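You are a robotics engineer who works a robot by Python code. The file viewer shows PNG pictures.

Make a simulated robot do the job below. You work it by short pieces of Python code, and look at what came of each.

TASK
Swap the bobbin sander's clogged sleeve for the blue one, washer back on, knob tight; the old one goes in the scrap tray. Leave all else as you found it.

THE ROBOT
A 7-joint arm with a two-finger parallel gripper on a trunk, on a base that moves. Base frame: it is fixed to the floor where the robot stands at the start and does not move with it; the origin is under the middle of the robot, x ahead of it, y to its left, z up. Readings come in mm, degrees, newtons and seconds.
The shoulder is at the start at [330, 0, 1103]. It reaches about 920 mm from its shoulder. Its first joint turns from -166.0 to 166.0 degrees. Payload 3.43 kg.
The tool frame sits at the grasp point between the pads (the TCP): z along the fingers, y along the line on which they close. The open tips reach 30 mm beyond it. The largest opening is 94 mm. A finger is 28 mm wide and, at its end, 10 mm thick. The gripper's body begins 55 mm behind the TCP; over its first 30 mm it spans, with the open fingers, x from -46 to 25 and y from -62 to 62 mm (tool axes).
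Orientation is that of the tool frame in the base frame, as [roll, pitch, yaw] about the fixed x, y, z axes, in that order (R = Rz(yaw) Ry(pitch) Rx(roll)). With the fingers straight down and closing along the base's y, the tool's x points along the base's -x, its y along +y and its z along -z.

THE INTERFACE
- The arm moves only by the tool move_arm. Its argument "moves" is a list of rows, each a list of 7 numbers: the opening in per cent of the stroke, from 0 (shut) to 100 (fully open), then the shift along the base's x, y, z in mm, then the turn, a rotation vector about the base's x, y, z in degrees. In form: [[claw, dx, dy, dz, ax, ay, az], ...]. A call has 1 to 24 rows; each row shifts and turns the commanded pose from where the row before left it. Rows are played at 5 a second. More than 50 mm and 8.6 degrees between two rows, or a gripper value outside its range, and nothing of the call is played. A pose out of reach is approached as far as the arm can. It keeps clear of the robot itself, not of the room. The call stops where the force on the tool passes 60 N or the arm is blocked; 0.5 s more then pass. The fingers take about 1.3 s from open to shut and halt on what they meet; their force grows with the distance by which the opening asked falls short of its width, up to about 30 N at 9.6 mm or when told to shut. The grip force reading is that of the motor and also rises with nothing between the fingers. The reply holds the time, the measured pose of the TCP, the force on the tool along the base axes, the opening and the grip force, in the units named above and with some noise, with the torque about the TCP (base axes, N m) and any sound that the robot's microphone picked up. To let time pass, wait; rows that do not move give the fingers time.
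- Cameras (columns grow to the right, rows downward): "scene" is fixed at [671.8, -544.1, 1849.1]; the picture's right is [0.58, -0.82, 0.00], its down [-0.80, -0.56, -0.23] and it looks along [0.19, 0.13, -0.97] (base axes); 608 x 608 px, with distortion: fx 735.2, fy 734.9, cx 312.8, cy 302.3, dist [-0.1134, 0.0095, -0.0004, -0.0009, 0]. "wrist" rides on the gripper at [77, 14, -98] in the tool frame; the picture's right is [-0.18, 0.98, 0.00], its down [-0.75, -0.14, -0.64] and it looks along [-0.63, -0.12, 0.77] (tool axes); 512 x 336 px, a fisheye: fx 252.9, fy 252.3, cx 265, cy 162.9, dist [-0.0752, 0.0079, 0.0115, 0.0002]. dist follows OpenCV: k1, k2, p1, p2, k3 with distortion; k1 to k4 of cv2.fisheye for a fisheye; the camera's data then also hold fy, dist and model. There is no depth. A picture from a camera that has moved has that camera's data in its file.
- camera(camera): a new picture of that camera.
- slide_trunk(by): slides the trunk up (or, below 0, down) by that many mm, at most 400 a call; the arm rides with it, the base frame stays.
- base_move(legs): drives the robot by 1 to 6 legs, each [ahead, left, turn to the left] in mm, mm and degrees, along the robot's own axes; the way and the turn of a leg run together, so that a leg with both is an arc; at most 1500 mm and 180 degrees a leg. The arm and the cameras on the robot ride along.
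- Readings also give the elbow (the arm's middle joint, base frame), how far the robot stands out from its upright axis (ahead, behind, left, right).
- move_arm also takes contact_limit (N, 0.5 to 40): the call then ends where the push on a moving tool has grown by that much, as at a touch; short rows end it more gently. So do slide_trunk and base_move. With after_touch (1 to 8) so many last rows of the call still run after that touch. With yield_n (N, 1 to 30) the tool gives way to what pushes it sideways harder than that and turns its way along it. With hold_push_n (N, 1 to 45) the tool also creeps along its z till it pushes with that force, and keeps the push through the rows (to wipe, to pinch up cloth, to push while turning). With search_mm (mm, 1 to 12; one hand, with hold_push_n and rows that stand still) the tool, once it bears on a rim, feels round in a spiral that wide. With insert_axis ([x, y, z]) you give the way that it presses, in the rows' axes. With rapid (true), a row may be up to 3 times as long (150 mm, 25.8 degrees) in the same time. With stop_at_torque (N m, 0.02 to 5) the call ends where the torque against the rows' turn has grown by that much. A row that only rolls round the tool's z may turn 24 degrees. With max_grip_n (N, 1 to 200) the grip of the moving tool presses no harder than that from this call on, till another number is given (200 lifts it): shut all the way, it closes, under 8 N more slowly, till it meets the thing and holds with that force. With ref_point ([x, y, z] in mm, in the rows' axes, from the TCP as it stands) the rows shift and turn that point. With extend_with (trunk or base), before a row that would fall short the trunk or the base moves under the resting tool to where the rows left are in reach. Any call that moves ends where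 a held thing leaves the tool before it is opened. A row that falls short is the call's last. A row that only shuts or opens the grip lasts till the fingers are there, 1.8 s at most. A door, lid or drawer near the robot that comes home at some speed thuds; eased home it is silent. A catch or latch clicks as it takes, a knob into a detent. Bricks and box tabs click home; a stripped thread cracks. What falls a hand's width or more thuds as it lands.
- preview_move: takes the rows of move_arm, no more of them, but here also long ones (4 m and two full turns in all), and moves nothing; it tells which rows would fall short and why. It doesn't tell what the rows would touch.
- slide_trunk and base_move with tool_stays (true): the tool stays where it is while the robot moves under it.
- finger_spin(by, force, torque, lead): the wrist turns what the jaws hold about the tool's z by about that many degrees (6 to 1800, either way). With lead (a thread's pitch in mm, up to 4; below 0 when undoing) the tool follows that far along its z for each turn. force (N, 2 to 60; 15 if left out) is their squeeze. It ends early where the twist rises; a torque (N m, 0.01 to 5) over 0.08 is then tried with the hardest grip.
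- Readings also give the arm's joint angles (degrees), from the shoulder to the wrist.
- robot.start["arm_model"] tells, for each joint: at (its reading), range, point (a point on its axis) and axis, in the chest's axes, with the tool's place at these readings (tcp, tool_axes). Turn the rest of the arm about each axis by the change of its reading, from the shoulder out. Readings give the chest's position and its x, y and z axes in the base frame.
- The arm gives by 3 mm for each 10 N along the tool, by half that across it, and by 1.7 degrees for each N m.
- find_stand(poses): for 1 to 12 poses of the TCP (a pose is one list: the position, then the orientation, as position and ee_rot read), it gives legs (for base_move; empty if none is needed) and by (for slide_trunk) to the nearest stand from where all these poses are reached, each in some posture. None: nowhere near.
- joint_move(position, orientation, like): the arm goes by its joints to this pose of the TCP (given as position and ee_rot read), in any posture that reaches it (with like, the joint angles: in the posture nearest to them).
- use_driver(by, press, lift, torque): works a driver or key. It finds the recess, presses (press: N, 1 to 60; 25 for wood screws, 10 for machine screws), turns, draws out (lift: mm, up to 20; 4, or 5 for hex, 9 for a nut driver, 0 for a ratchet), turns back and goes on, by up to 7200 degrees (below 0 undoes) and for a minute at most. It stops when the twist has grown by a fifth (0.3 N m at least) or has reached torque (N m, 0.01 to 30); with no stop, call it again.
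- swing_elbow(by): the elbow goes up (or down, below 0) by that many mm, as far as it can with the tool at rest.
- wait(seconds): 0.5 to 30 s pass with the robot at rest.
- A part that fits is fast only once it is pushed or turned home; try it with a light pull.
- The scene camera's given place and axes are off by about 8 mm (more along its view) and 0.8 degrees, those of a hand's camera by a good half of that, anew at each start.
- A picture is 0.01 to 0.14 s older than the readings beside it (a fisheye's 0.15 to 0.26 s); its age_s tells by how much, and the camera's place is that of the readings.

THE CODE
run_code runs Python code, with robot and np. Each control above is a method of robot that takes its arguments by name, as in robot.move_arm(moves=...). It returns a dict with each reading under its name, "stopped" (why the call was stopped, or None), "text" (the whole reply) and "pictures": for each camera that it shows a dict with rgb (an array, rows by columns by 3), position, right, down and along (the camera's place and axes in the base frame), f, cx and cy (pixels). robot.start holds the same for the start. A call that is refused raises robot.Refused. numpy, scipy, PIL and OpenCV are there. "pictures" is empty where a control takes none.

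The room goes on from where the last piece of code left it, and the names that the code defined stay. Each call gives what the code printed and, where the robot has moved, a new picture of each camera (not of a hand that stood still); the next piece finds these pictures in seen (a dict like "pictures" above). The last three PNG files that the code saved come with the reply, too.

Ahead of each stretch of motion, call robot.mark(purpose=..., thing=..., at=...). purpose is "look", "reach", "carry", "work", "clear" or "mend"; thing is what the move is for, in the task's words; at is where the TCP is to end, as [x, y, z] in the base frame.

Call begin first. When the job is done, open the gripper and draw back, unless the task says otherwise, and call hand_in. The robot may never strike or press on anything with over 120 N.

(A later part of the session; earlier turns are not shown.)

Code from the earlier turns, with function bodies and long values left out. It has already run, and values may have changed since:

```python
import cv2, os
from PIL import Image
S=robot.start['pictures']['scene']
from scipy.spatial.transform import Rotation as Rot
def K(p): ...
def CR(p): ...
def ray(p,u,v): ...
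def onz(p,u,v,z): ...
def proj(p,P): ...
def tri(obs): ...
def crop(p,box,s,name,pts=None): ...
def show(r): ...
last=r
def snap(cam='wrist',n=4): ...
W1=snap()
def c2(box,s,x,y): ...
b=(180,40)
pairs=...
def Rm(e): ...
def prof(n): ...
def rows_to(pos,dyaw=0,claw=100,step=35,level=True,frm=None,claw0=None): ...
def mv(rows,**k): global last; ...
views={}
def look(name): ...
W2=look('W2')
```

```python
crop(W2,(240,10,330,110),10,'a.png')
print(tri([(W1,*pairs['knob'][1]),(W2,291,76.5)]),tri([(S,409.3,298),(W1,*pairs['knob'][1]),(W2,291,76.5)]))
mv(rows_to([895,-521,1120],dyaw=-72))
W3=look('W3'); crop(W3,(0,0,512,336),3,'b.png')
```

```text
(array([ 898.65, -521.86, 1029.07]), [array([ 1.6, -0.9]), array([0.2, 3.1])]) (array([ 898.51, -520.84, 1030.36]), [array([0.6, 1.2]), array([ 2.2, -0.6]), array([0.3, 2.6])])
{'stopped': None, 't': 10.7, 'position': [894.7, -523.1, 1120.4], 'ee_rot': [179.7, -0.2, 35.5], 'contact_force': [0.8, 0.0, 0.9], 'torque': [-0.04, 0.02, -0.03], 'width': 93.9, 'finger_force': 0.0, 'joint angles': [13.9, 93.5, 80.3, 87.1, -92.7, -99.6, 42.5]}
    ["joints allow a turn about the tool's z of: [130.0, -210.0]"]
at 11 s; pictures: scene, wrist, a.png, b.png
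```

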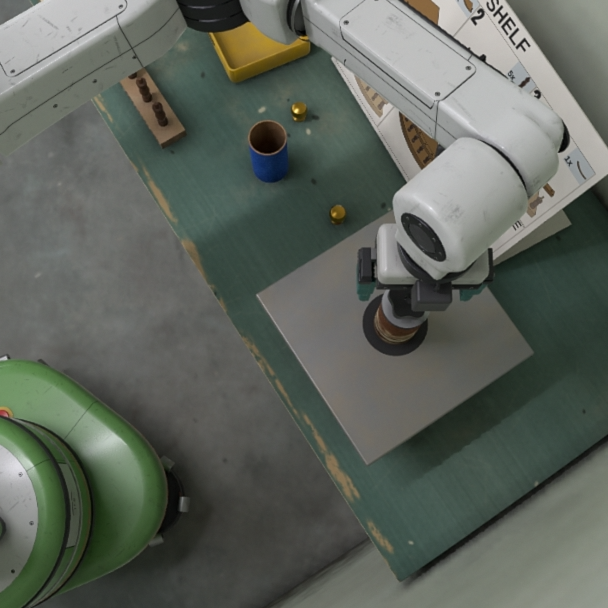

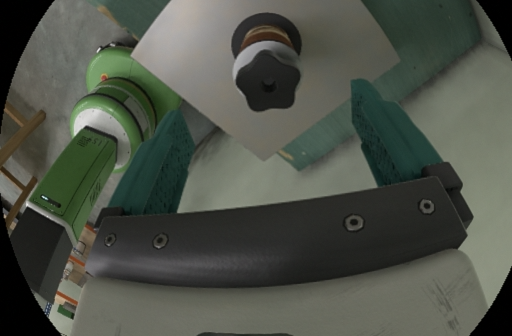

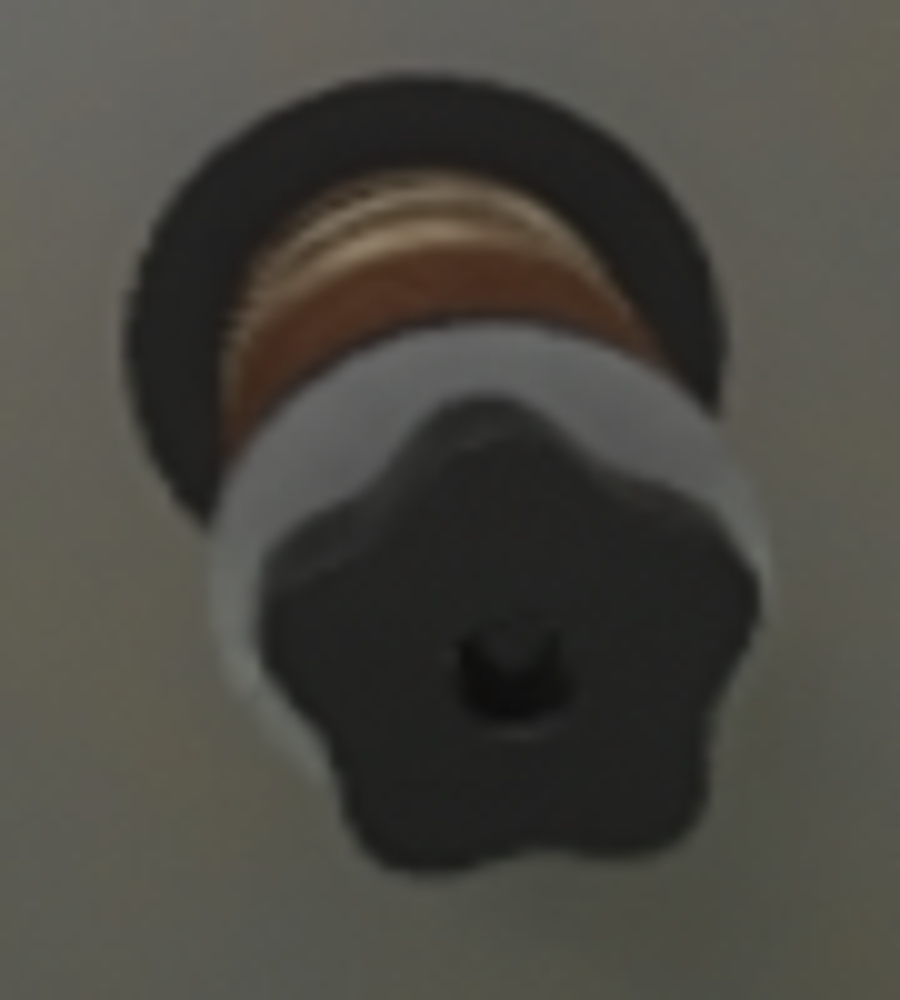

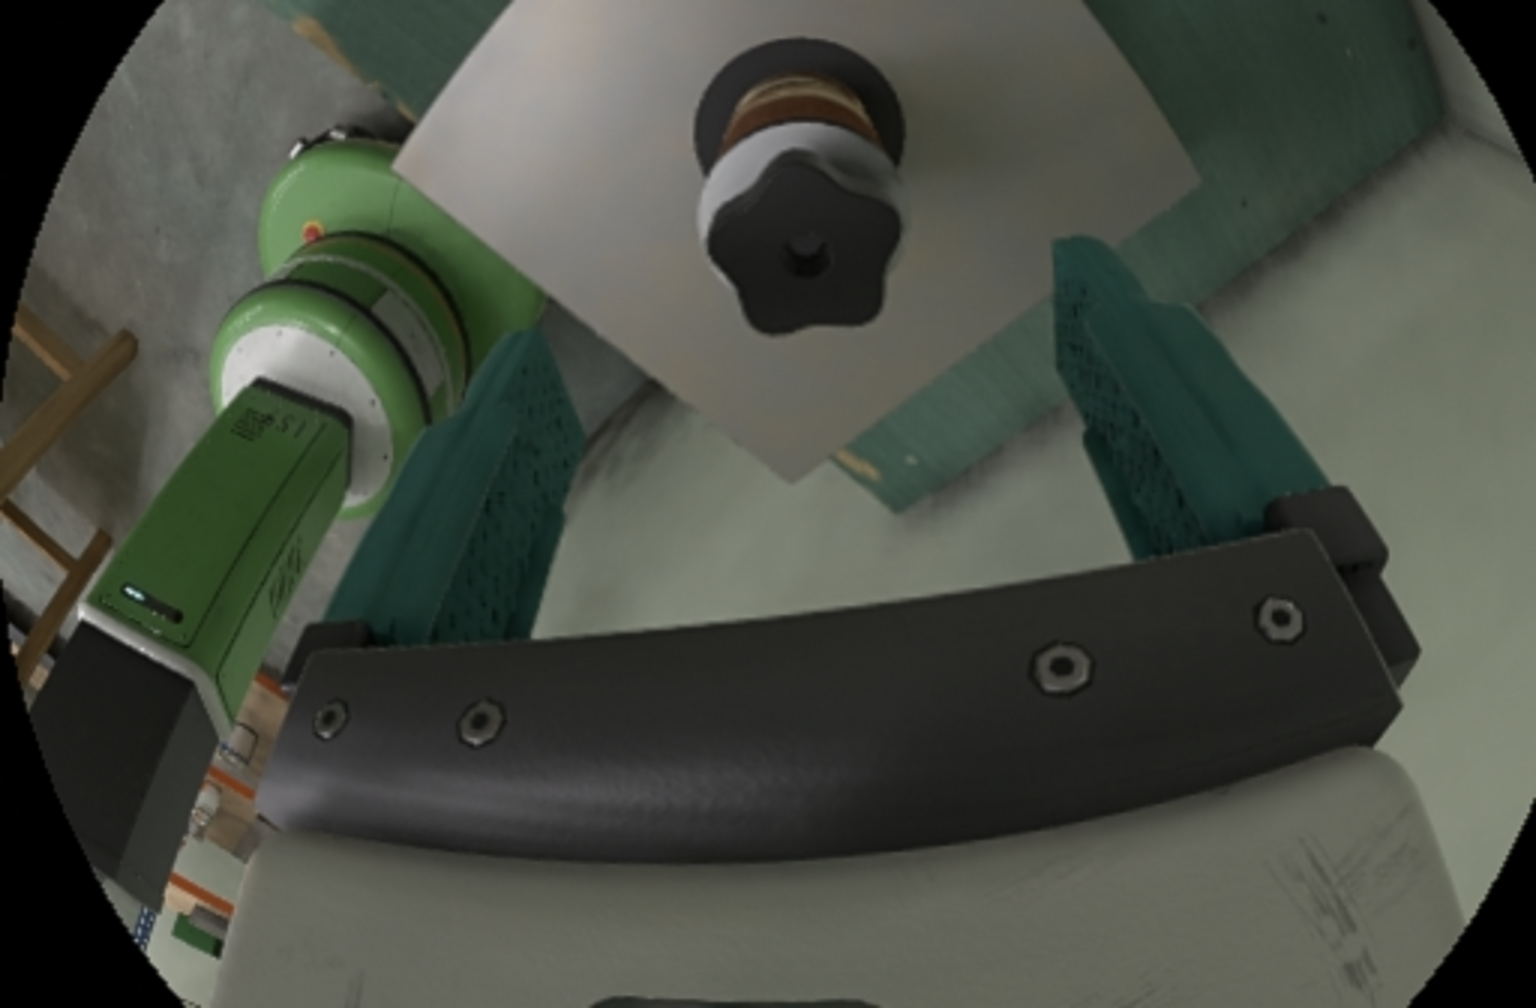

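```python
print(tri([(W1,*pairs['knob'][1]),(W2,291,76.7),(W3,268,84.8)]))
mv(rows_to([896,-522,1092],dyaw=-72,level=False))
W4=look('W4'); crop(W4,(0,0,512,336),3,'b.png')
```

```text
(array([ 898.11, -522.73, 1030.  ]), [array([ 1.1, -0.7]), array([-0.4,  3.9]), array([-1.9, -1.6])])
{'stopped': None, 't': 13.1, 'position': [894.9, -521.8, 1091.4], 'ee_rot': [180.0, 0.1, -36.3], 'contact_force': [0.0, 0.2, 0.6], 'torque': [-0.01, 0.03, -0.02], 'width': 93.9, 'finger_force': 0.3, 'joint angles': [13.6, 90.6, 81.7, 87.6, -90.4, -98.3, 114.6]}
    ["joints allow a turn about the tool's z of: [50.0, -290.0]"]
at 13 s; pictures: scene, wrist, b.png
```

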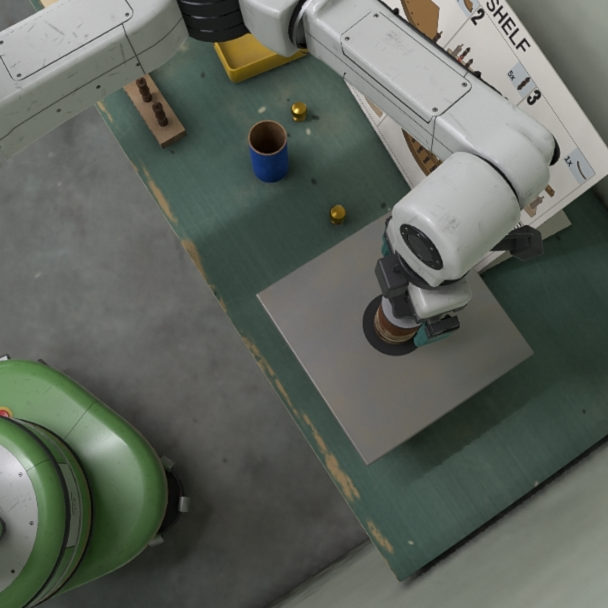

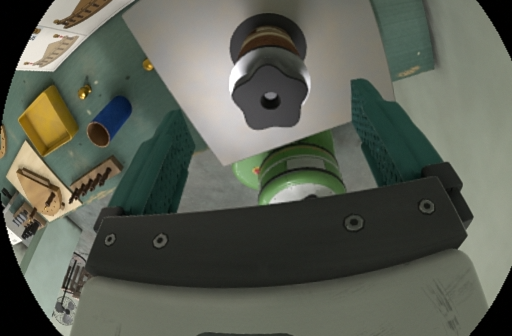

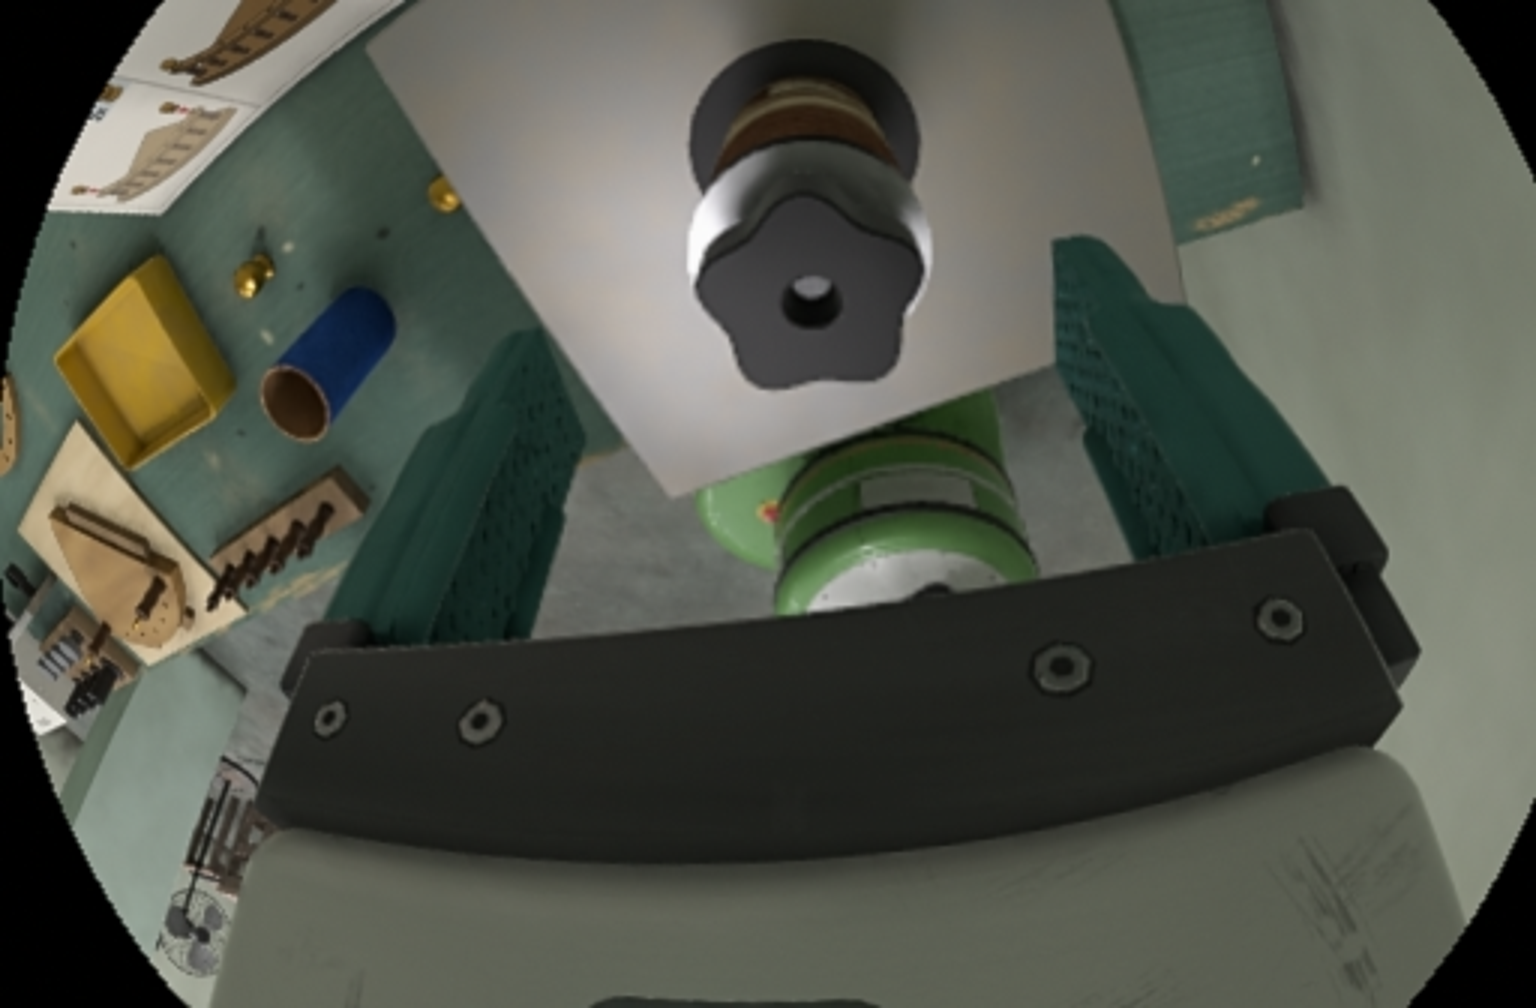

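```python
views['S']=S
def c3(x,y): return c2((0,0),3,x,y)
obs={
'cFR':{'S':(366.8,464.5),'W1':pairs['cFR'][1],'W2':c3(508,250),'W3':c3(793,484)},
'cFL':{'S':(256.5,295.3),'W1':pairs['cFL'][1],'W3':c3(390,168),'W4':c3(672,498)},
'cBL':{'S':(419,193.7),'W1':pairs['cBL'][1],'W2':c3(1193,76),'W4':c3(366,48)},
'cBR':{'S':(533.8,352.8),'W1':pairs['cBR'][1],'W2':c3(930,434),'W3':c3(1201,181)},
'knob':{'S':(409.3,298),'W1':pairs['knob'][1],'W2':(291,77),'W3':c3(806,256),'W4':c3(811,302)},
'spot':{'S':(313.3,180.8),'W1':pairs['spot'][1],'W4':c3(383,233)},
'wspot':{'S':(410.8,542.3),'W2':c3(521,320),'W3':c3(911,460),'W4':c3(1256,160)},
'wspot2':{'S':(536,483.5),'W2':c3(731,445)},
'w3':{'S':(308,131),'W4':c3(288,246)},
'w4':{'S':(261.5,109.3),'W4':c3(267,337)},
'd1':{'S':(583.5,411),'W1':c2((180,40),6,100,860),'W2':c3(886,464),'W3':c3(1244,203)},
'd2':{'S':(558.5,238),'W2':c3(1067,459),'W3':c3(1321,18)},
'd3':{'S':(202.5,74.5),'W4':c3(241,433)},
'sheet':{'S':(331,59),'W4':c3(160,215)},
}
def sheet(obs,name,r=8,s=9):
    tiles=[]
    for k,o in obs.items():
        for v,(x,y) in o.items():
            M=np.array([[1/s,0,x-r],[0,1/s,y-r]])
            t=cv2.warpAffine(views[v]['rgb'],M,(2*r*s,2*r*s),flags=cv2.INTER_CUBIC|cv2.WARP_INVERSE_MAP).astype(float)
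            t=((t-t.min())/(t.max()-t.min()+1)*255).astype(np.uint8).copy()
            cv2.circle(t,(r*s,r*s),2,(255,0,0),-1); cv2.putText(t,k+' '+v,(2,12),0,.45,(255,255,0),1); tiles.append(t)
    while len(tiles)%8: tiles.append(tiles[0]*0)
    Image.fromarray(np.vstack([np.hstack(tiles[i:i+8]) for i in range(0,len(tiles),8)])).save(name)
sheet(obs,'a.png')
crop(W4,(220,5,320,135),9,'b.png');crop(W3,(220,5,320,135),9,'c.png')
for n in ('W1','W2','W3','W4'):
    q=views[n];R=Rm(q['rot']).as_matrix();print(R.T@(q['position']-q['tcp']),np.round(Rot.from_matrix(R.T@CR(q)).as_euler('xyz',degrees=True),2))
```

```text
[ 76.53  13.86 -96.93] [-39.83  -0.08 100.62]
[ 77.09  15.25 -96.98] [-39.98   0.17 100.58]
[ 76.9   13.72 -97.16] [-40.09   0.12 100.51]
[ 78.4   15.24 -97.74] [-39.94   0.1  100.65]
at 13 s; pictures: a.png, b.png, c.png
```

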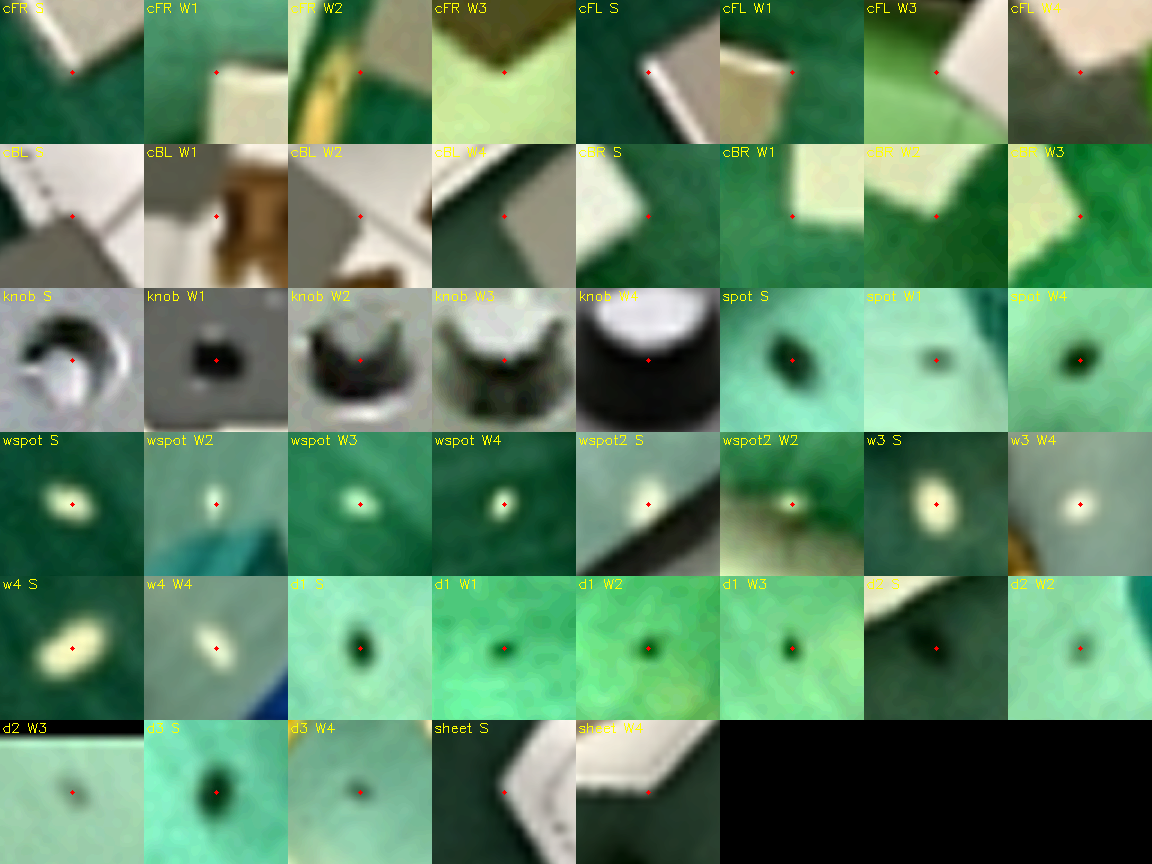

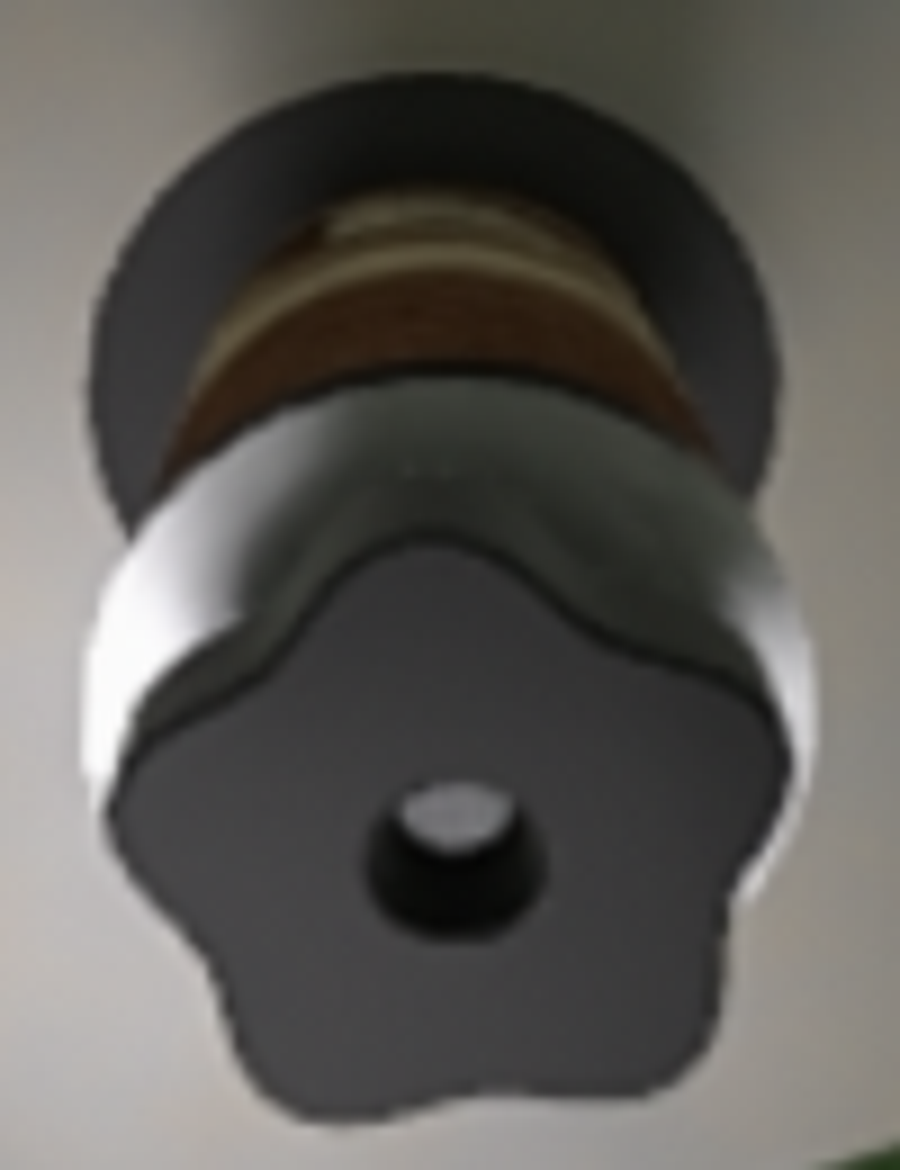

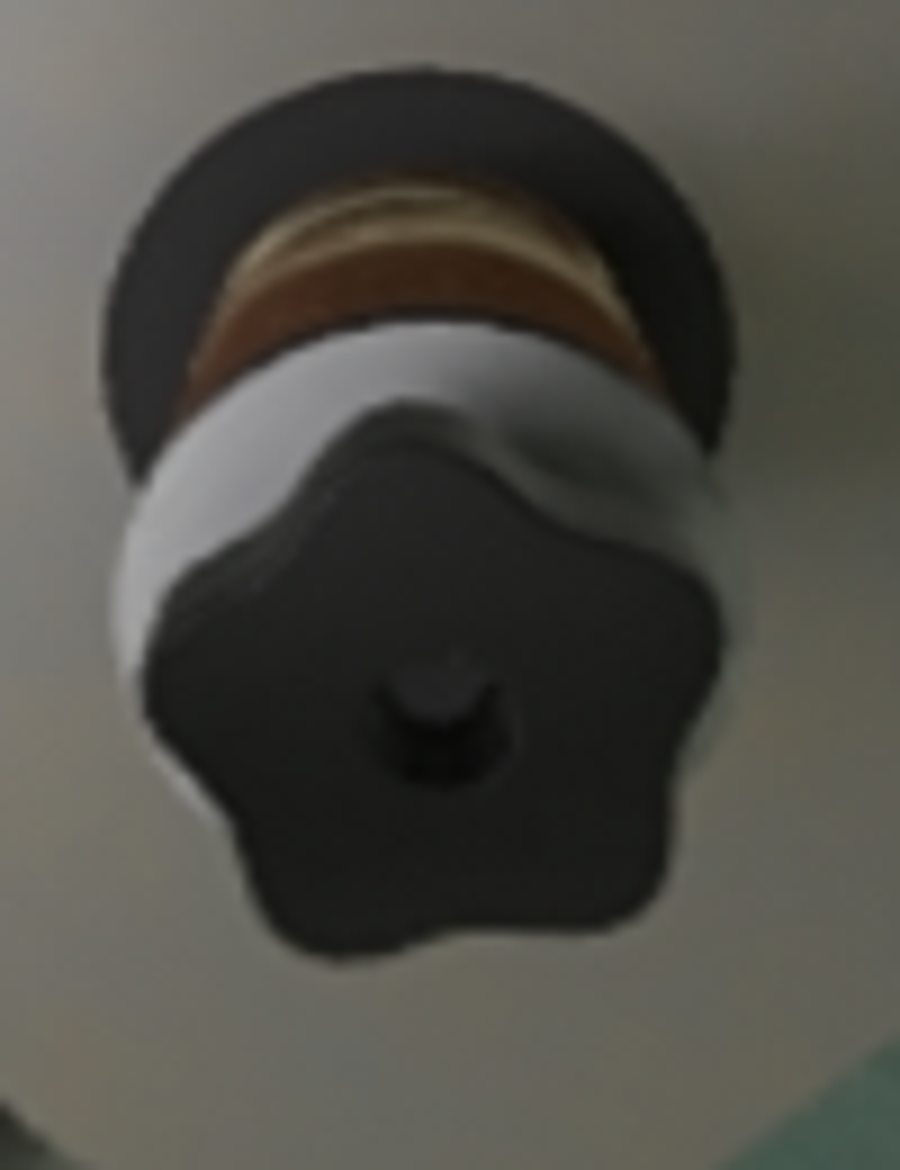

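```python
from scipy.optimize import least_squares
from scipy.ndimage import map_coordinates, gaussian_filter
for i in range(3): print(robot.camera(camera='wrist')['pictures']['wrist']['position'])
print(last['pictures'].keys(), [p['position'] for p in last['pictures'].values()])
obs['knob']['W4']=c2((220,5),9,456,862); obs['knob']['W3']=c2((220,5),9,443,720); obs['knob']['W2']=c2((240,10),10,514,672)
obs['cBL']['W2']=(obs['cBL']['W2'][0]+.2,obs['cBL']['W2'][1]+.8); obs['d2']['S']=(557.7,237.6); obs['cFR']['W2']=(obs['cFR']['W2'][0]-1,obs['cFR']['W2'][1]-.2)
obs['stud']={'W4':c2((220,5),9,455,805),'W3':c2((220,5),9,438,678)}
del obs['stud']
plane={'cFR':0,'cFL':0,'cBL':0,'cBR':0,'spot':1,'wspot':1,'wspot2':1,'w3':1,'w4':1,'d1':1,'d2':1,'d3':1}
def adj(p,x,e=None):
    q=dict(p); R=CR(p); U,_,Vt=np.linalg.svd(R); R=U@Vt
    pos=np.array(p['position'])+R@x[:3]; R2=R@Rot.from_rotvec(np.radians(x[3:6])).as_matrix()
    if e is not None: pos=pos+e[:3]; R2=Rot.from_rotvec(np.radians(e[3:6])).as_matrix()@R2
    q['position']=pos;q['right'],q['down'],q['along']=R2.T;return q
def edgepts(p,C,rad,angs,w=3.,sign=0,thr=4,chan=None):
    g=p['rgb'].astype(float); g=g.mean(2) if chan is None else g@np.array(chan,float); out=[]
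    for a in np.radians(angs):
        d=np.array([np.cos(a),np.sin(a),0]); u=proj(p,[np.array(C)+rad*d,np.array(C)+(rad+1)*d]); n=u[1]-u[0]; n/=np.linalg.norm(n)
        t=np.arange(-w-1,w+1.01,.1); xy=u[0]+t[:,None]*n
        if xy.min()<1 or xy[:,0].max()>g.shape[1]-2 or xy[:,1].max()>g.shape[0]-2: continue
        v=map_coordinates(g,[xy[:,1],xy[:,0]],order=1); dv=np.gradient(gaussian_filter(v,5,mode='nearest'),.1)
        dv=np.abs(dv) if sign==0 else sign*dv; i=np.argmax(dv[10:-10])+10
        if dv[i]>thr and 10<i<len(t)-11: out.append(xy[i])
    return np.array(out)
def rays(p,uv):
    pt=np.array(uv,float).reshape(-1,1,2)
    if p['model']=='fisheye': n=cv2.fisheye.undistortPoints(pt,K(p),np.array(p['dist'],float))[:,0]
    else: n=cv2.undistortPointsIter(pt,K(p),np.array(p['dist'],float),None,None,(3,100,1e-9))[:,0]
    return np.c_[n,np.ones(len(n))]@CR(p).T
def onzs(p,uv,z):
    d=rays(p,uv);o=np.array(p['position']);return o+d*((z-o[2])/d[:,2])[:,None]
def BA(obs,circ={},sp=.5,sr=.08):
    names=list(obs); wv=sorted({v for o in obs.values() for v in o if v!='S'}|{v for c in circ.values() for v in c[1] if v!='S'}); cn=list(circ)
    X0=np.array([tri([(views[v],*uv) for v,uv in obs[k].items()])[0] for k in names])
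    x0=np.r_[np.zeros(12),895,755,np.zeros(6*len(wv)),X0.ravel(),np.ravel([circ[c][0] for c in cn])]
    def unpack(x):
        cams={'S':adj(S,x[6:12])}
        for i,v in enumerate(wv): cams[v]=adj(views[v],x[:6],x[14+6*i:20+6*i])
        o=14+6*len(wv); return cams,x[o:o+3*len(names)].reshape(-1,3),x[o+3*len(names):].reshape(-1,4)
    def f(x):
        cams,X,Cs=unpack(x); r=[x[:3]/3,x[3:6]/.4,x[6:9]/8,x[9:12]/.7]
        for i,v in enumerate(wv): r+= [x[14+6*i:17+6*i]/sp,x[17+6*i:20+6*i]/sr]
        for k,P in zip(names,X):
            for v,uv in obs[k].items(): r.append((proj(cams[v],P)[0]-uv)/.4)
            if k in plane: r.append([(P[2]-x[12+plane[k]])/.2])
        for c,C in zip(cn,Cs):
            for v,uv in circ[c][1].items():
                P=onzs(cams[v],uv,C[2]); sc=np.linalg.norm(C[:3]-cams[v]['position'])/cams[v]['f']
                r.append((np.linalg.norm(P[:,:2]-C[:2],axis=1)-C[3])/sc/.5)
        return np.concatenate(r)
    s=least_squares(f,x0,loss='soft_l1',x_scale='jac'); cams,X,Cs=unpack(s.x)
    sd=np.sqrt(np.diag(np.linalg.inv(s.jac.T@s.jac)))
    print('rms',np.sqrt(np.mean(s.fun**2)),'mount',s.x[:6],sd[:6],'scene',s.x[6:12],'planes',s.x[12:14],sd[12:14])
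    for i,v in enumerate(wv): print(v,s.x[14+6*i:20+6*i])
    o=14+6*len(wv)
    for i,k in enumerate(names): print(k,X[i],sd[o+3*i:o+3*i+3],[float(np.round(np.linalg.norm(proj(cams[v],X[i])[0]-uv),1)) for v,uv in obs[k].items()])
    for c,C in zip(cn,Cs): print(c,C)
    return s.x[:6],s.x[6:12],cams,dict(zip(names,X)),dict(zip(cn,Cs))
mount,smount,cams,X,_=BA(obs)
```

```text
[ 949.2 -580.6 1189. ]
[ 949.2 -580.6 1189. ]
[ 949.2 -580.6 1189. ]
dict_keys([]) []
rms 22.54741911654302 mount [-1.98 13.94  1.45 -0.41 -0.   -0.01] [0.7  3.23 3.35 0.13 0.18 0.23] scene [-1.89  3.24  9.56  0.15  0.57 -0.74] planes [926.5  793.74] [5.39 6.03]
W1 [-0.08  0.13  0.01  0.03  0.01 -0.05]
W2 [-0.12 -0.29  0.02 -0.03  0.03 -0.1 ]
W3 [ 0.21 -0.03 -0.19 -0.03 -0.06  0.03]
W4 [ 0.01  0.17  0.18  0.06 -0.    0.92]
cFR [ 728.18 -597.88  926.54] [1.05 0.97 5.39] [1.1, 0.2, 0.6, 0.3]
cFL [ 820.69 -359.74  926.52] [1.04 1.28 5.39] [0.5, 0.2, 0.9, 0.4]
cBL [1058.88 -451.17  926.47] [1.68 1.37 5.4 ] [0.5, 1.2, 0.3, 0.1]
cBR [ 967.18 -690.71  926.46] [1.37 1.46 5.4 ] [0.5, 0.2, 0.9, 0.4]
knob [ 893.78 -524.53 1060.54] [0.48 0.49 5.11] [0.2, 0.4, 0.2, 0.1, 0.1]
spot [1037.38 -296.07  793.73] [2.03 2.14 6.04] [0.2, 0.4, 0.1]
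wspot [ 685.29 -714.64  793.74] [1.78 1.79 6.03] [0.2, 0.5, 0.4, 0.2]
wspot2 [ 853.6  -815.4   793.72] [1.74 2.34 6.04] [0.2, 0.4]
w3 [1100.78 -240.48  793.72] [2.6  2.71 6.04] [0.2, 0.3]
w4 [1088.4  -158.92  793.74] [2.79 3.19 6.04] [0.0, 0.0]
d1 [ 980.97 -817.87  793.73] [1.99 2.48 6.04] [0.4, 43.3, 0.2, 0.2]
d2 [1133.24 -785.22  793.78] [3.97 7.13 6.04] [96.5, 1.8, 2.3]
d3 [1083.06  -44.84  793.74] [3.21 3.97 6.04] [0.0, 0.1]
sheet [1222.18 -197.94  802.77] [3.77 3.56 6.5 ] [0.1, 0.1]
at 13 s; pictures: none, as the robot has not moved
```

```python
del obs['d1']['W1']; del obs['d2']['S']
Rt=Rot.from_euler('xyz',[-39.96,0.07,100.58],degrees=True).as_matrix()
T0=dict(W4); T0['position']=np.array([77,14.3,-97.6]); T0['right'],T0['down'],T0['along']=Rt.T
tips=[c3(540,328),c3(585,440),c3(1052,240),c3(1057,368)]
print([onz(T0,*t,30) for t in tips])
crop(W2,(140,90,220,180),10,'a.png',tips); crop(W4,(330,60,410,150),10,'b.png',tips)
mount,smount,cams,X,_=BA(obs,sp=.7,sr=.2)
print([onz(adj(T0,mount),*t,30) for t in tips], adj(T0,mount)['position'])
```

```text
[array([ 22.16, -47.12,  30.  ]), array([ -6.04, -47.15,  30.  ]), array([22.67, 52.64, 30.  ]), array([-6.02, 53.19, 30.  ])]
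rms 0.7958718298642717 mount [-1.95 13.09  1.54 -0.44 -0.02  0.1 ] [0.83 3.34 3.34 0.16 0.22 0.27] scene [-0.21  3.32  6.99  0.15  0.44 -0.69] planes [925.38 791.39] [5.77 6.48]
W1 [-0.16  0.14  0.04  0.06 -0.02 -0.01]
W2 [ 0.07 -0.28  0.03 -0.06  0.03 -0.25]
W3 [-0.06 -0.04 -0.29 -0.07 -0.1  -0.05]
W4 [ 0.17  0.17  0.25  0.15 -0.03  1.01]
cFR [ 727.87 -597.54  925.41] [1.24 1.32 5.77] [0.7, 0.1, 0.5, 0.5]
cFL [ 820.93 -358.94  925.38] [1.29 1.55 5.77] [0.7, 0.3, 0.3, 0.2]
cBL [1059.63 -451.15  925.36] [2.13 1.61 5.78] [0.3, 1.3, 0.1, 0.1]
cBR [ 967.12 -691.26  925.36] [1.73 1.83 5.78] [0.4, 0.1, 0.7, 0.2]
knob [ 893.98 -524.56 1059.41] [0.68 0.66 5.33] [0.2, 0.3, 0.2, 0.1, 0.1]
spot [1038.3  -294.65  791.39] [2.55 2.47 6.48] [0.2, 0.4, 0.1]
wspot [ 684.27 -715.01  791.39] [1.99 2.28 6.48] [0.1, 0.4, 0.3, 0.1]
wspot2 [ 853.04 -816.18  791.39] [2.14 2.82 6.48] [0.1, 0.1]
w3 [1101.89 -238.79  791.38] [3.2  3.08 6.48] [0.2, 0.3]
w4 [1089.54 -156.76  791.4 ] [3.43 3.61 6.48] [0.0, 0.1]
d1 [ 980.52 -819.27  791.4 ] [2.5  2.98 6.48] [0.1, 0.2, 0.2]
d2 [1135.62 -793.48  791.39] [3.47 3.31 6.48] [0.1, 0.1]
d3 [1084.29  -42.    791.4 ] [3.92 4.46 6.48] [0.1, 0.1]
sheet [1223.67 -196.29  800.8 ] [4.38 3.99 6.88] [0.1, 0.1]
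[array([  7.44, -54.95,  30.  ]), array([-22.63, -55.13,  30.  ]), array([ 7.84, 50.82, 30.  ]), array([-22.71,  51.42,  30.  ])] [  66.52   10.35 -104.82]
at 13 s; pictures: a.png, b.png
```

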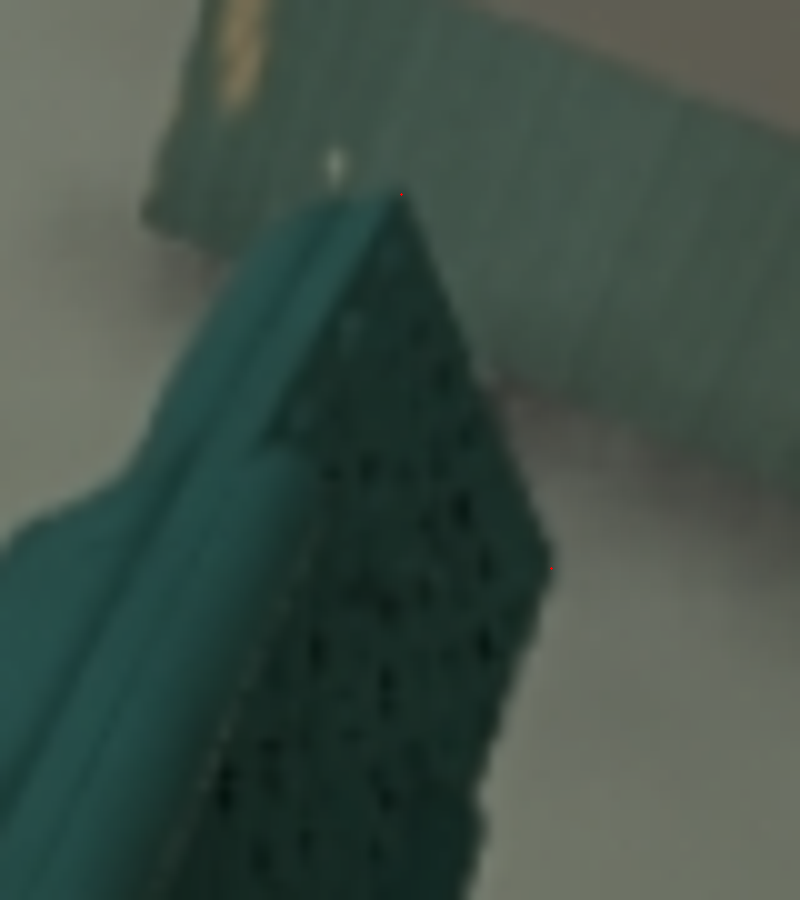

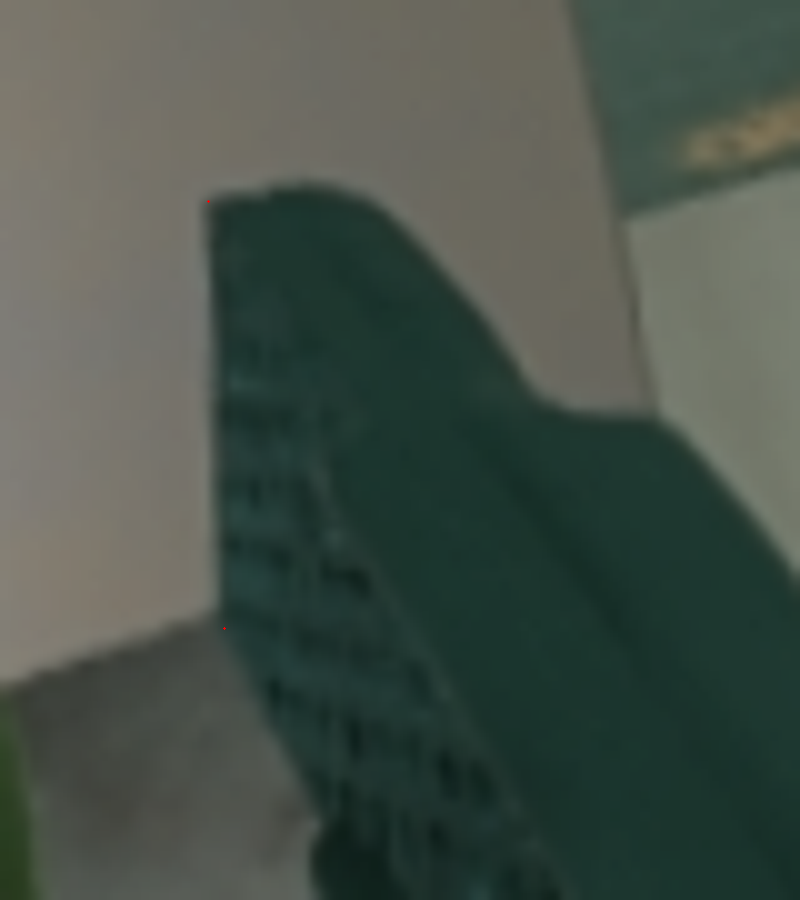

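```python
tips=[c2((140,90),10,402,188),c2((140,90),10,556,562),c2((330,60),10,204,196),c2((330,60),10,222,618)]
tipP=np.array([[14,-47,30],[-14,-47,30],[14,47,30],[-14,47,30.]])
def BA(obs,circ={},sp=.7,sr=.2,verbose=True):
    names=list(obs); wv=sorted({v for o in obs.values() for v in o if v!='S'}|{v for c in circ.values() for v in c[1] if v!='S'}); cn=list(circ)
    X0=np.array([tri([(views[v],*uv) for v,uv in obs[k].items()])[0] for k in names])
    x0=np.r_[np.zeros(12),905,770,np.zeros(6*len(wv)),X0.ravel(),np.ravel([circ[c][0] for c in cn])]
    def unpack(x):
        cams={'S':adj(S,x[6:12])}
        for i,v in enumerate(wv): cams[v]=adj(views[v],x[:6],x[14+6*i:20+6*i])
        o=14+6*len(wv); return cams,x[o:o+3*len(names)].reshape(-1,3),x[o+3*len(names):].reshape(-1,4)
    def f(x):
        cams,X,Cs=unpack(x); r=[x[:3]/[4,4,10],x[3:6]/.5,x[6:9]/[7,7,16],x[9:12]/.7]
        r.append((proj(adj(T0,x[:6]),tipP)-tips).ravel()/1.0)
        for i,v in enumerate(wv): r+= [x[14+6*i:17+6*i]/sp,x[17+6*i:20+6*i]/[sr,sr,2*sr]]
        for k,P in zip(names,X):
            for v,uv in obs[k].items(): r.append((proj(cams[v],P)[0]-uv)/.4)
            if k in plane: r.append([(P[2]-x[12+plane[k]])/.2])
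        for c,C in zip(cn,Cs):
            for v,uv in circ[c][1].items():
                P=onzs(cams[v],uv,C[2]); sc=np.linalg.norm(C[:3]-cams[v]['position'])/cams[v]['f']
                r.append((np.linalg.norm(P[:,:2]-C[:2],axis=1)-C[3])/sc/.6)
        return np.concatenate(r)
    s=least_squares(f,x0,x_scale='jac',loss='huber',f_scale=2.5); cams,X,Cs=unpack(s.x)
    sd=np.sqrt(np.diag(np.linalg.inv(s.jac.T@s.jac)))
    print('rms',np.sqrt(np.mean(s.fun**2)),'mount',s.x[:6],sd[:6],'scene',s.x[6:12],'planes',s.x[12:14],sd[12:14],'tips',s.fun[12:20])
    for i,v in enumerate(wv): print(v,s.x[14+6*i:20+6*i])
    o=14+6*len(wv)
    for i,k in enumerate(names):
        if verbose or k=='knob': print(k,X[i],sd[o+3*i:o+3*i+3],[float(np.round(np.linalg.norm(proj(cams[v],X[i])[0]-uv),1)) for v,uv in obs[k].items()])
    for c,C in zip(cn,Cs): print(c,C)
    return s.x[:6],s.x[6:12],cams,dict(zip(names,X)),dict(zip(cn,Cs))
mount,smount,cams,X,_=BA(obs)
def circ3(C,r,n=60): a=np.linspace(0,2*np.pi,n,endpoint=False); return np.array(C)[:3]+r*np.c_[np.cos(a),np.sin(a),0*a]
kx=X['knob']; zt=X['cFR'][2]
for v,box,nm in (('W4',(220,5,320,135),'a.png'),('W1',(230,100,300,200),'b.png'),('S',(350,265,450,365),'c.png')):
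    crop(views[v],box,9,nm,proj(cams[v],np.r_[circ3([kx[0],kx[1],zt],42),circ3([kx[0],kx[1],kx[2]-24],28.5),circ3(kx,24)]))
```

```text
rms 23.9035168085082 mount [-0.  0.  0. -0. -0. -0.] [4.   3.96 9.39 0.49 0.5  0.5 ] scene [ 0. -0. -0.  0.  0. -0.] planes [887.66 741.6 ] [     31.76 8930652.43] tips [ 4.53 11.99  3.75 10.02 -8.3  15.07 -9.04 12.85]
W1 [ 0.  0. -0.  0.  0.  0.]
W2 [-0. -0.  0. -0.  0. -0.]
W3 [-0.  0. -0.  0.  0. -0.]
W4 [-0.  0.  0.  0.  0.  0.]
cFR [ 721.69 -597.25  894.52] [ 1375272.29 16689297.93  9992921.78] [4.4, 2.0, 2.2, 3.2]
cFL [ 821.09 -345.64  889.58] [ 2.42  8.7  13.25] [1.5, 1.3, 2.5, 1.5]
cBL [1087.73 -440.58  867.41] [ 64.9   15.49 111.24] [4.4, 1.2, 2.5, 2.6]
cBR [ 977.06 -698.72  888.  ] [19.79 43.75 31.76] [4.8, 1.1, 1.9, 4.4]
knob [ 897.48 -523.05 1030.42] [3.68 6.65 9.83] [3.5, 1.1, 4.4, 2.7, 7.9]
spot [1061.04 -274.22  728.37] [14.63 15.44 25.4 ] [2.0, 0.6, 1.3]
wspot [ 676.9  -721.39  755.76] [ 5727982.3  14821088.32 14747138.99] [5.3, 2.4, 1.9, 4.9]
wspot2 [ 852.75 -822.35  750.12] [ 7.54 30.21 42.01] [1.4, 0.8]
w3 [1130.99 -214.22  729.57] [35536820.34 25604396.41 16087539.26] [3.1, 1.9]
w4 [1115.65 -129.57  737.61] [34708247.19 28419917.6  15798751.63] [3.0, 1.7]
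d1 [ 989.79 -828.4   752.77] [ 4888660.51 16944694.29 15312338.7 ] [5.0, 1.2, 3.9]
d2 [1185.4  -840.77  697.86] [24421190.4  61914378.67 16088413.22] [1.7, 2.2]
d3 [1109.85   -9.84  742.38] [34769729.2  33388482.89 15790091.03] [3.0, 1.6]
sheet [1253.7  -173.23  750.13] [1.03e+08 6.71e+07 1.59e+08] [2.3, 4.7]
at 13 s; pictures: a.png, b.png, c.png
```

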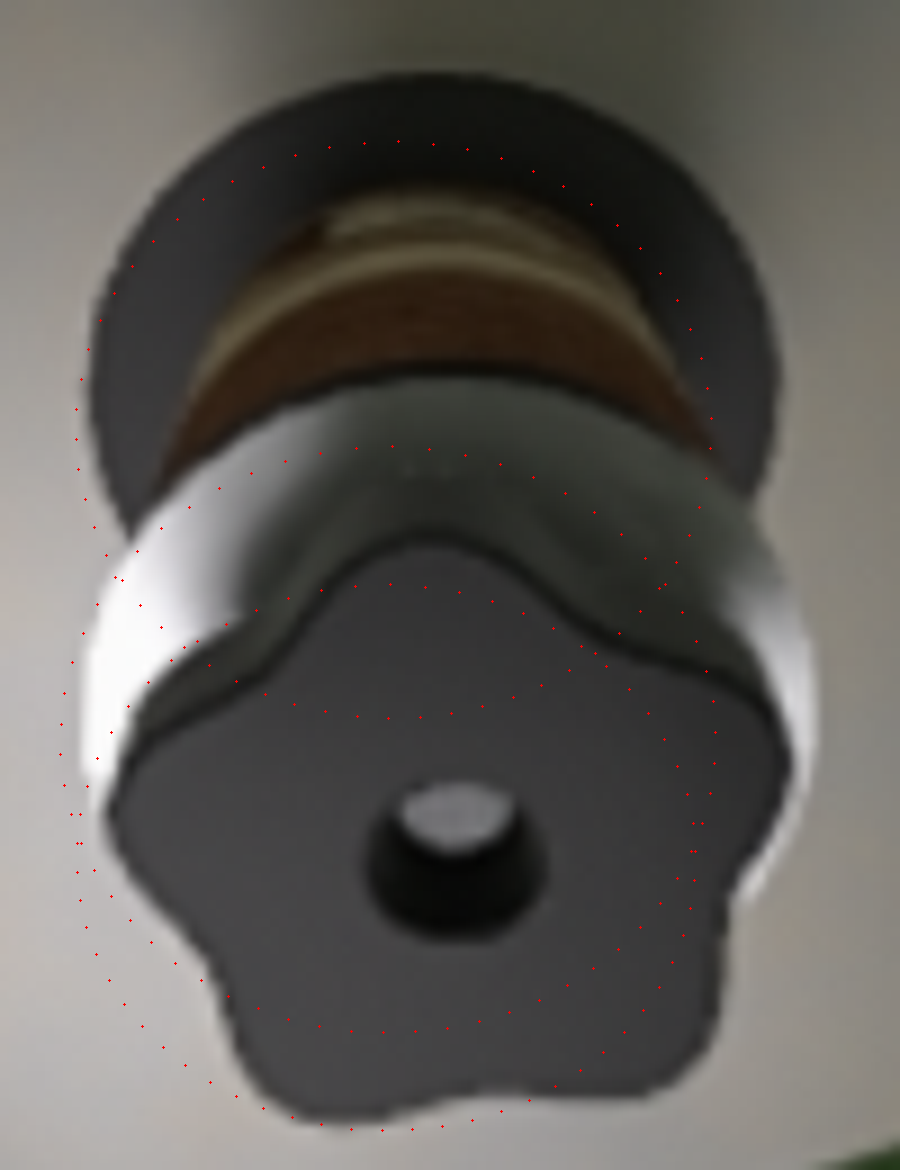

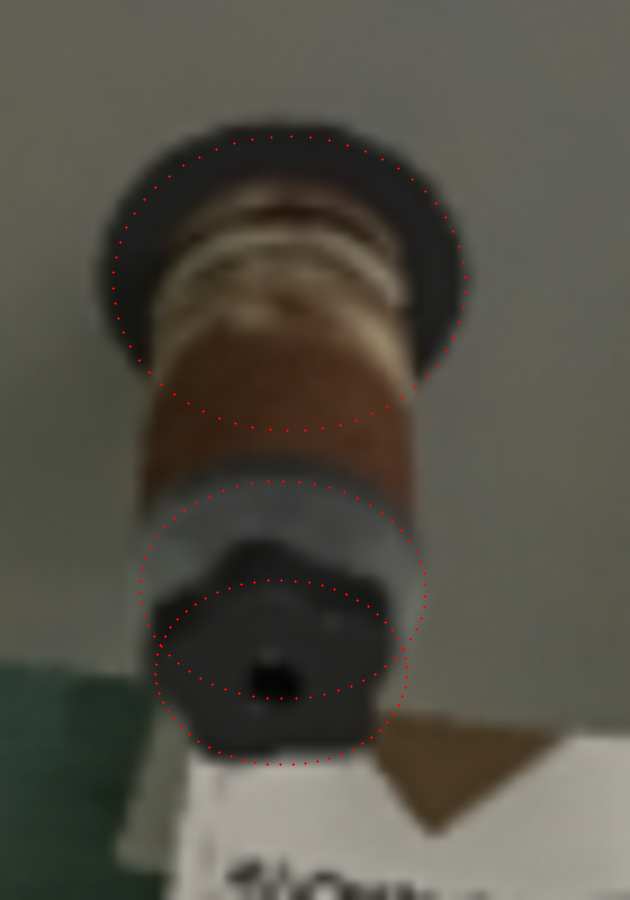

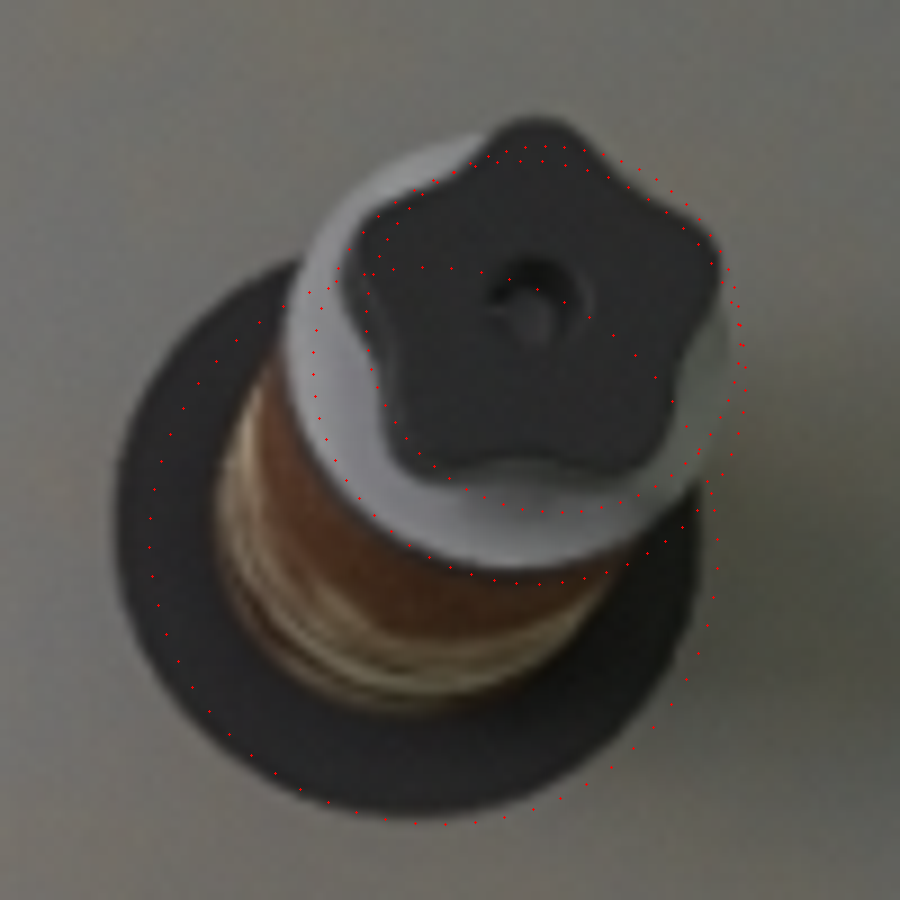

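```python
import scipy.optimize as so
def least_squares(f,x0,**k): return so.least_squares(f,x0,method='lm')
mount,smount,cams,X,_=BA(obs)
kx=X['knob']; zt=X['cFR'][2]
for v,box,nm in (('W4',(220,5,320,135),'a.png'),('W1',(230,100,300,200),'b.png'),('S',(350,265,450,365),'c.png')):
    crop(views[v],box,9,nm,proj(cams[v],np.r_[circ3([kx[0],kx[1],zt],42),circ3([kx[0],kx[1],kx[2]-24],28),circ3(kx,24)]))
```

```text
rms 0.5955026593343421 mount [-1.27  4.37 12.88 -0.43 -0.06  0.16] [0.5  0.47 0.81 0.14 0.19 0.2 ] scene [-0.    5.32 22.17  0.09  0.46 -0.44] planes [911.84 777.98] [1.65 2.61] tips [ 0.14 -0.92  0.64  0.67  0.24 -0.64 -0.64  1.09]
W1 [-0.08  0.21  0.02  0.05 -0.01 -0.23]
W2 [-0.12 -0.28  0.03 -0.05  0.08 -0.46]
W3 [-0.14  0.06 -0.29 -0.06 -0.09 -0.23]
W4 [ 0.37  0.03  0.29  0.13 -0.07  0.85]
cFR [ 727.72 -597.    911.89] [1.   1.08 1.65] [0.7, 0.2, 0.5, 0.5]
cFL [ 821.56 -359.51  911.85] [1.02 1.11 1.65] [0.5, 0.4, 0.3, 0.2]
cBL [1059.35 -452.26  911.82] [1.46 1.16 1.66] [0.4, 1.1, 0.2, 0.2]
cBR [ 966.09 -691.62  911.82] [1.29 1.34 1.66] [0.3, 0.1, 0.6, 0.3]
knob [ 893.84 -524.94 1045.91] [0.56 0.55 1.07] [0.3, 0.5, 0.3, 0.1, 0.1]
spot [1038.75 -296.27  777.99] [1.92 1.75 2.62] [0.2, 0.5, 0.1]
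wspot [ 683.65 -714.12  777.98] [1.62 1.76 2.61] [0.2, 0.3, 0.3, 0.1]
wspot2 [ 851.58 -815.83  777.98] [1.74 2.1  2.62] [0.1, 0.2]
w3 [1102.36 -240.75  777.97] [2.36 2.17 2.62] [0.2, 0.3]
w4 [1090.38 -158.86  777.99] [2.54 2.53 2.62] [0.0, 0.0]
d1 [ 978.75 -819.45  778.  ] [1.93 2.18 2.62] [0.2, 0.3, 0.2]
d2 [1133.54 -794.42  777.98] [2.59 2.5  2.62] [0.1, 0.1]
d3 [1085.63  -44.36  777.99] [2.91 3.1  2.62] [0.0, 0.1]
sheet [1223.83 -199.02  787.66] [3.24 2.87 3.37] [0.1, 0.2]
at 13 s; pictures: a.png, b.png, c.png
```

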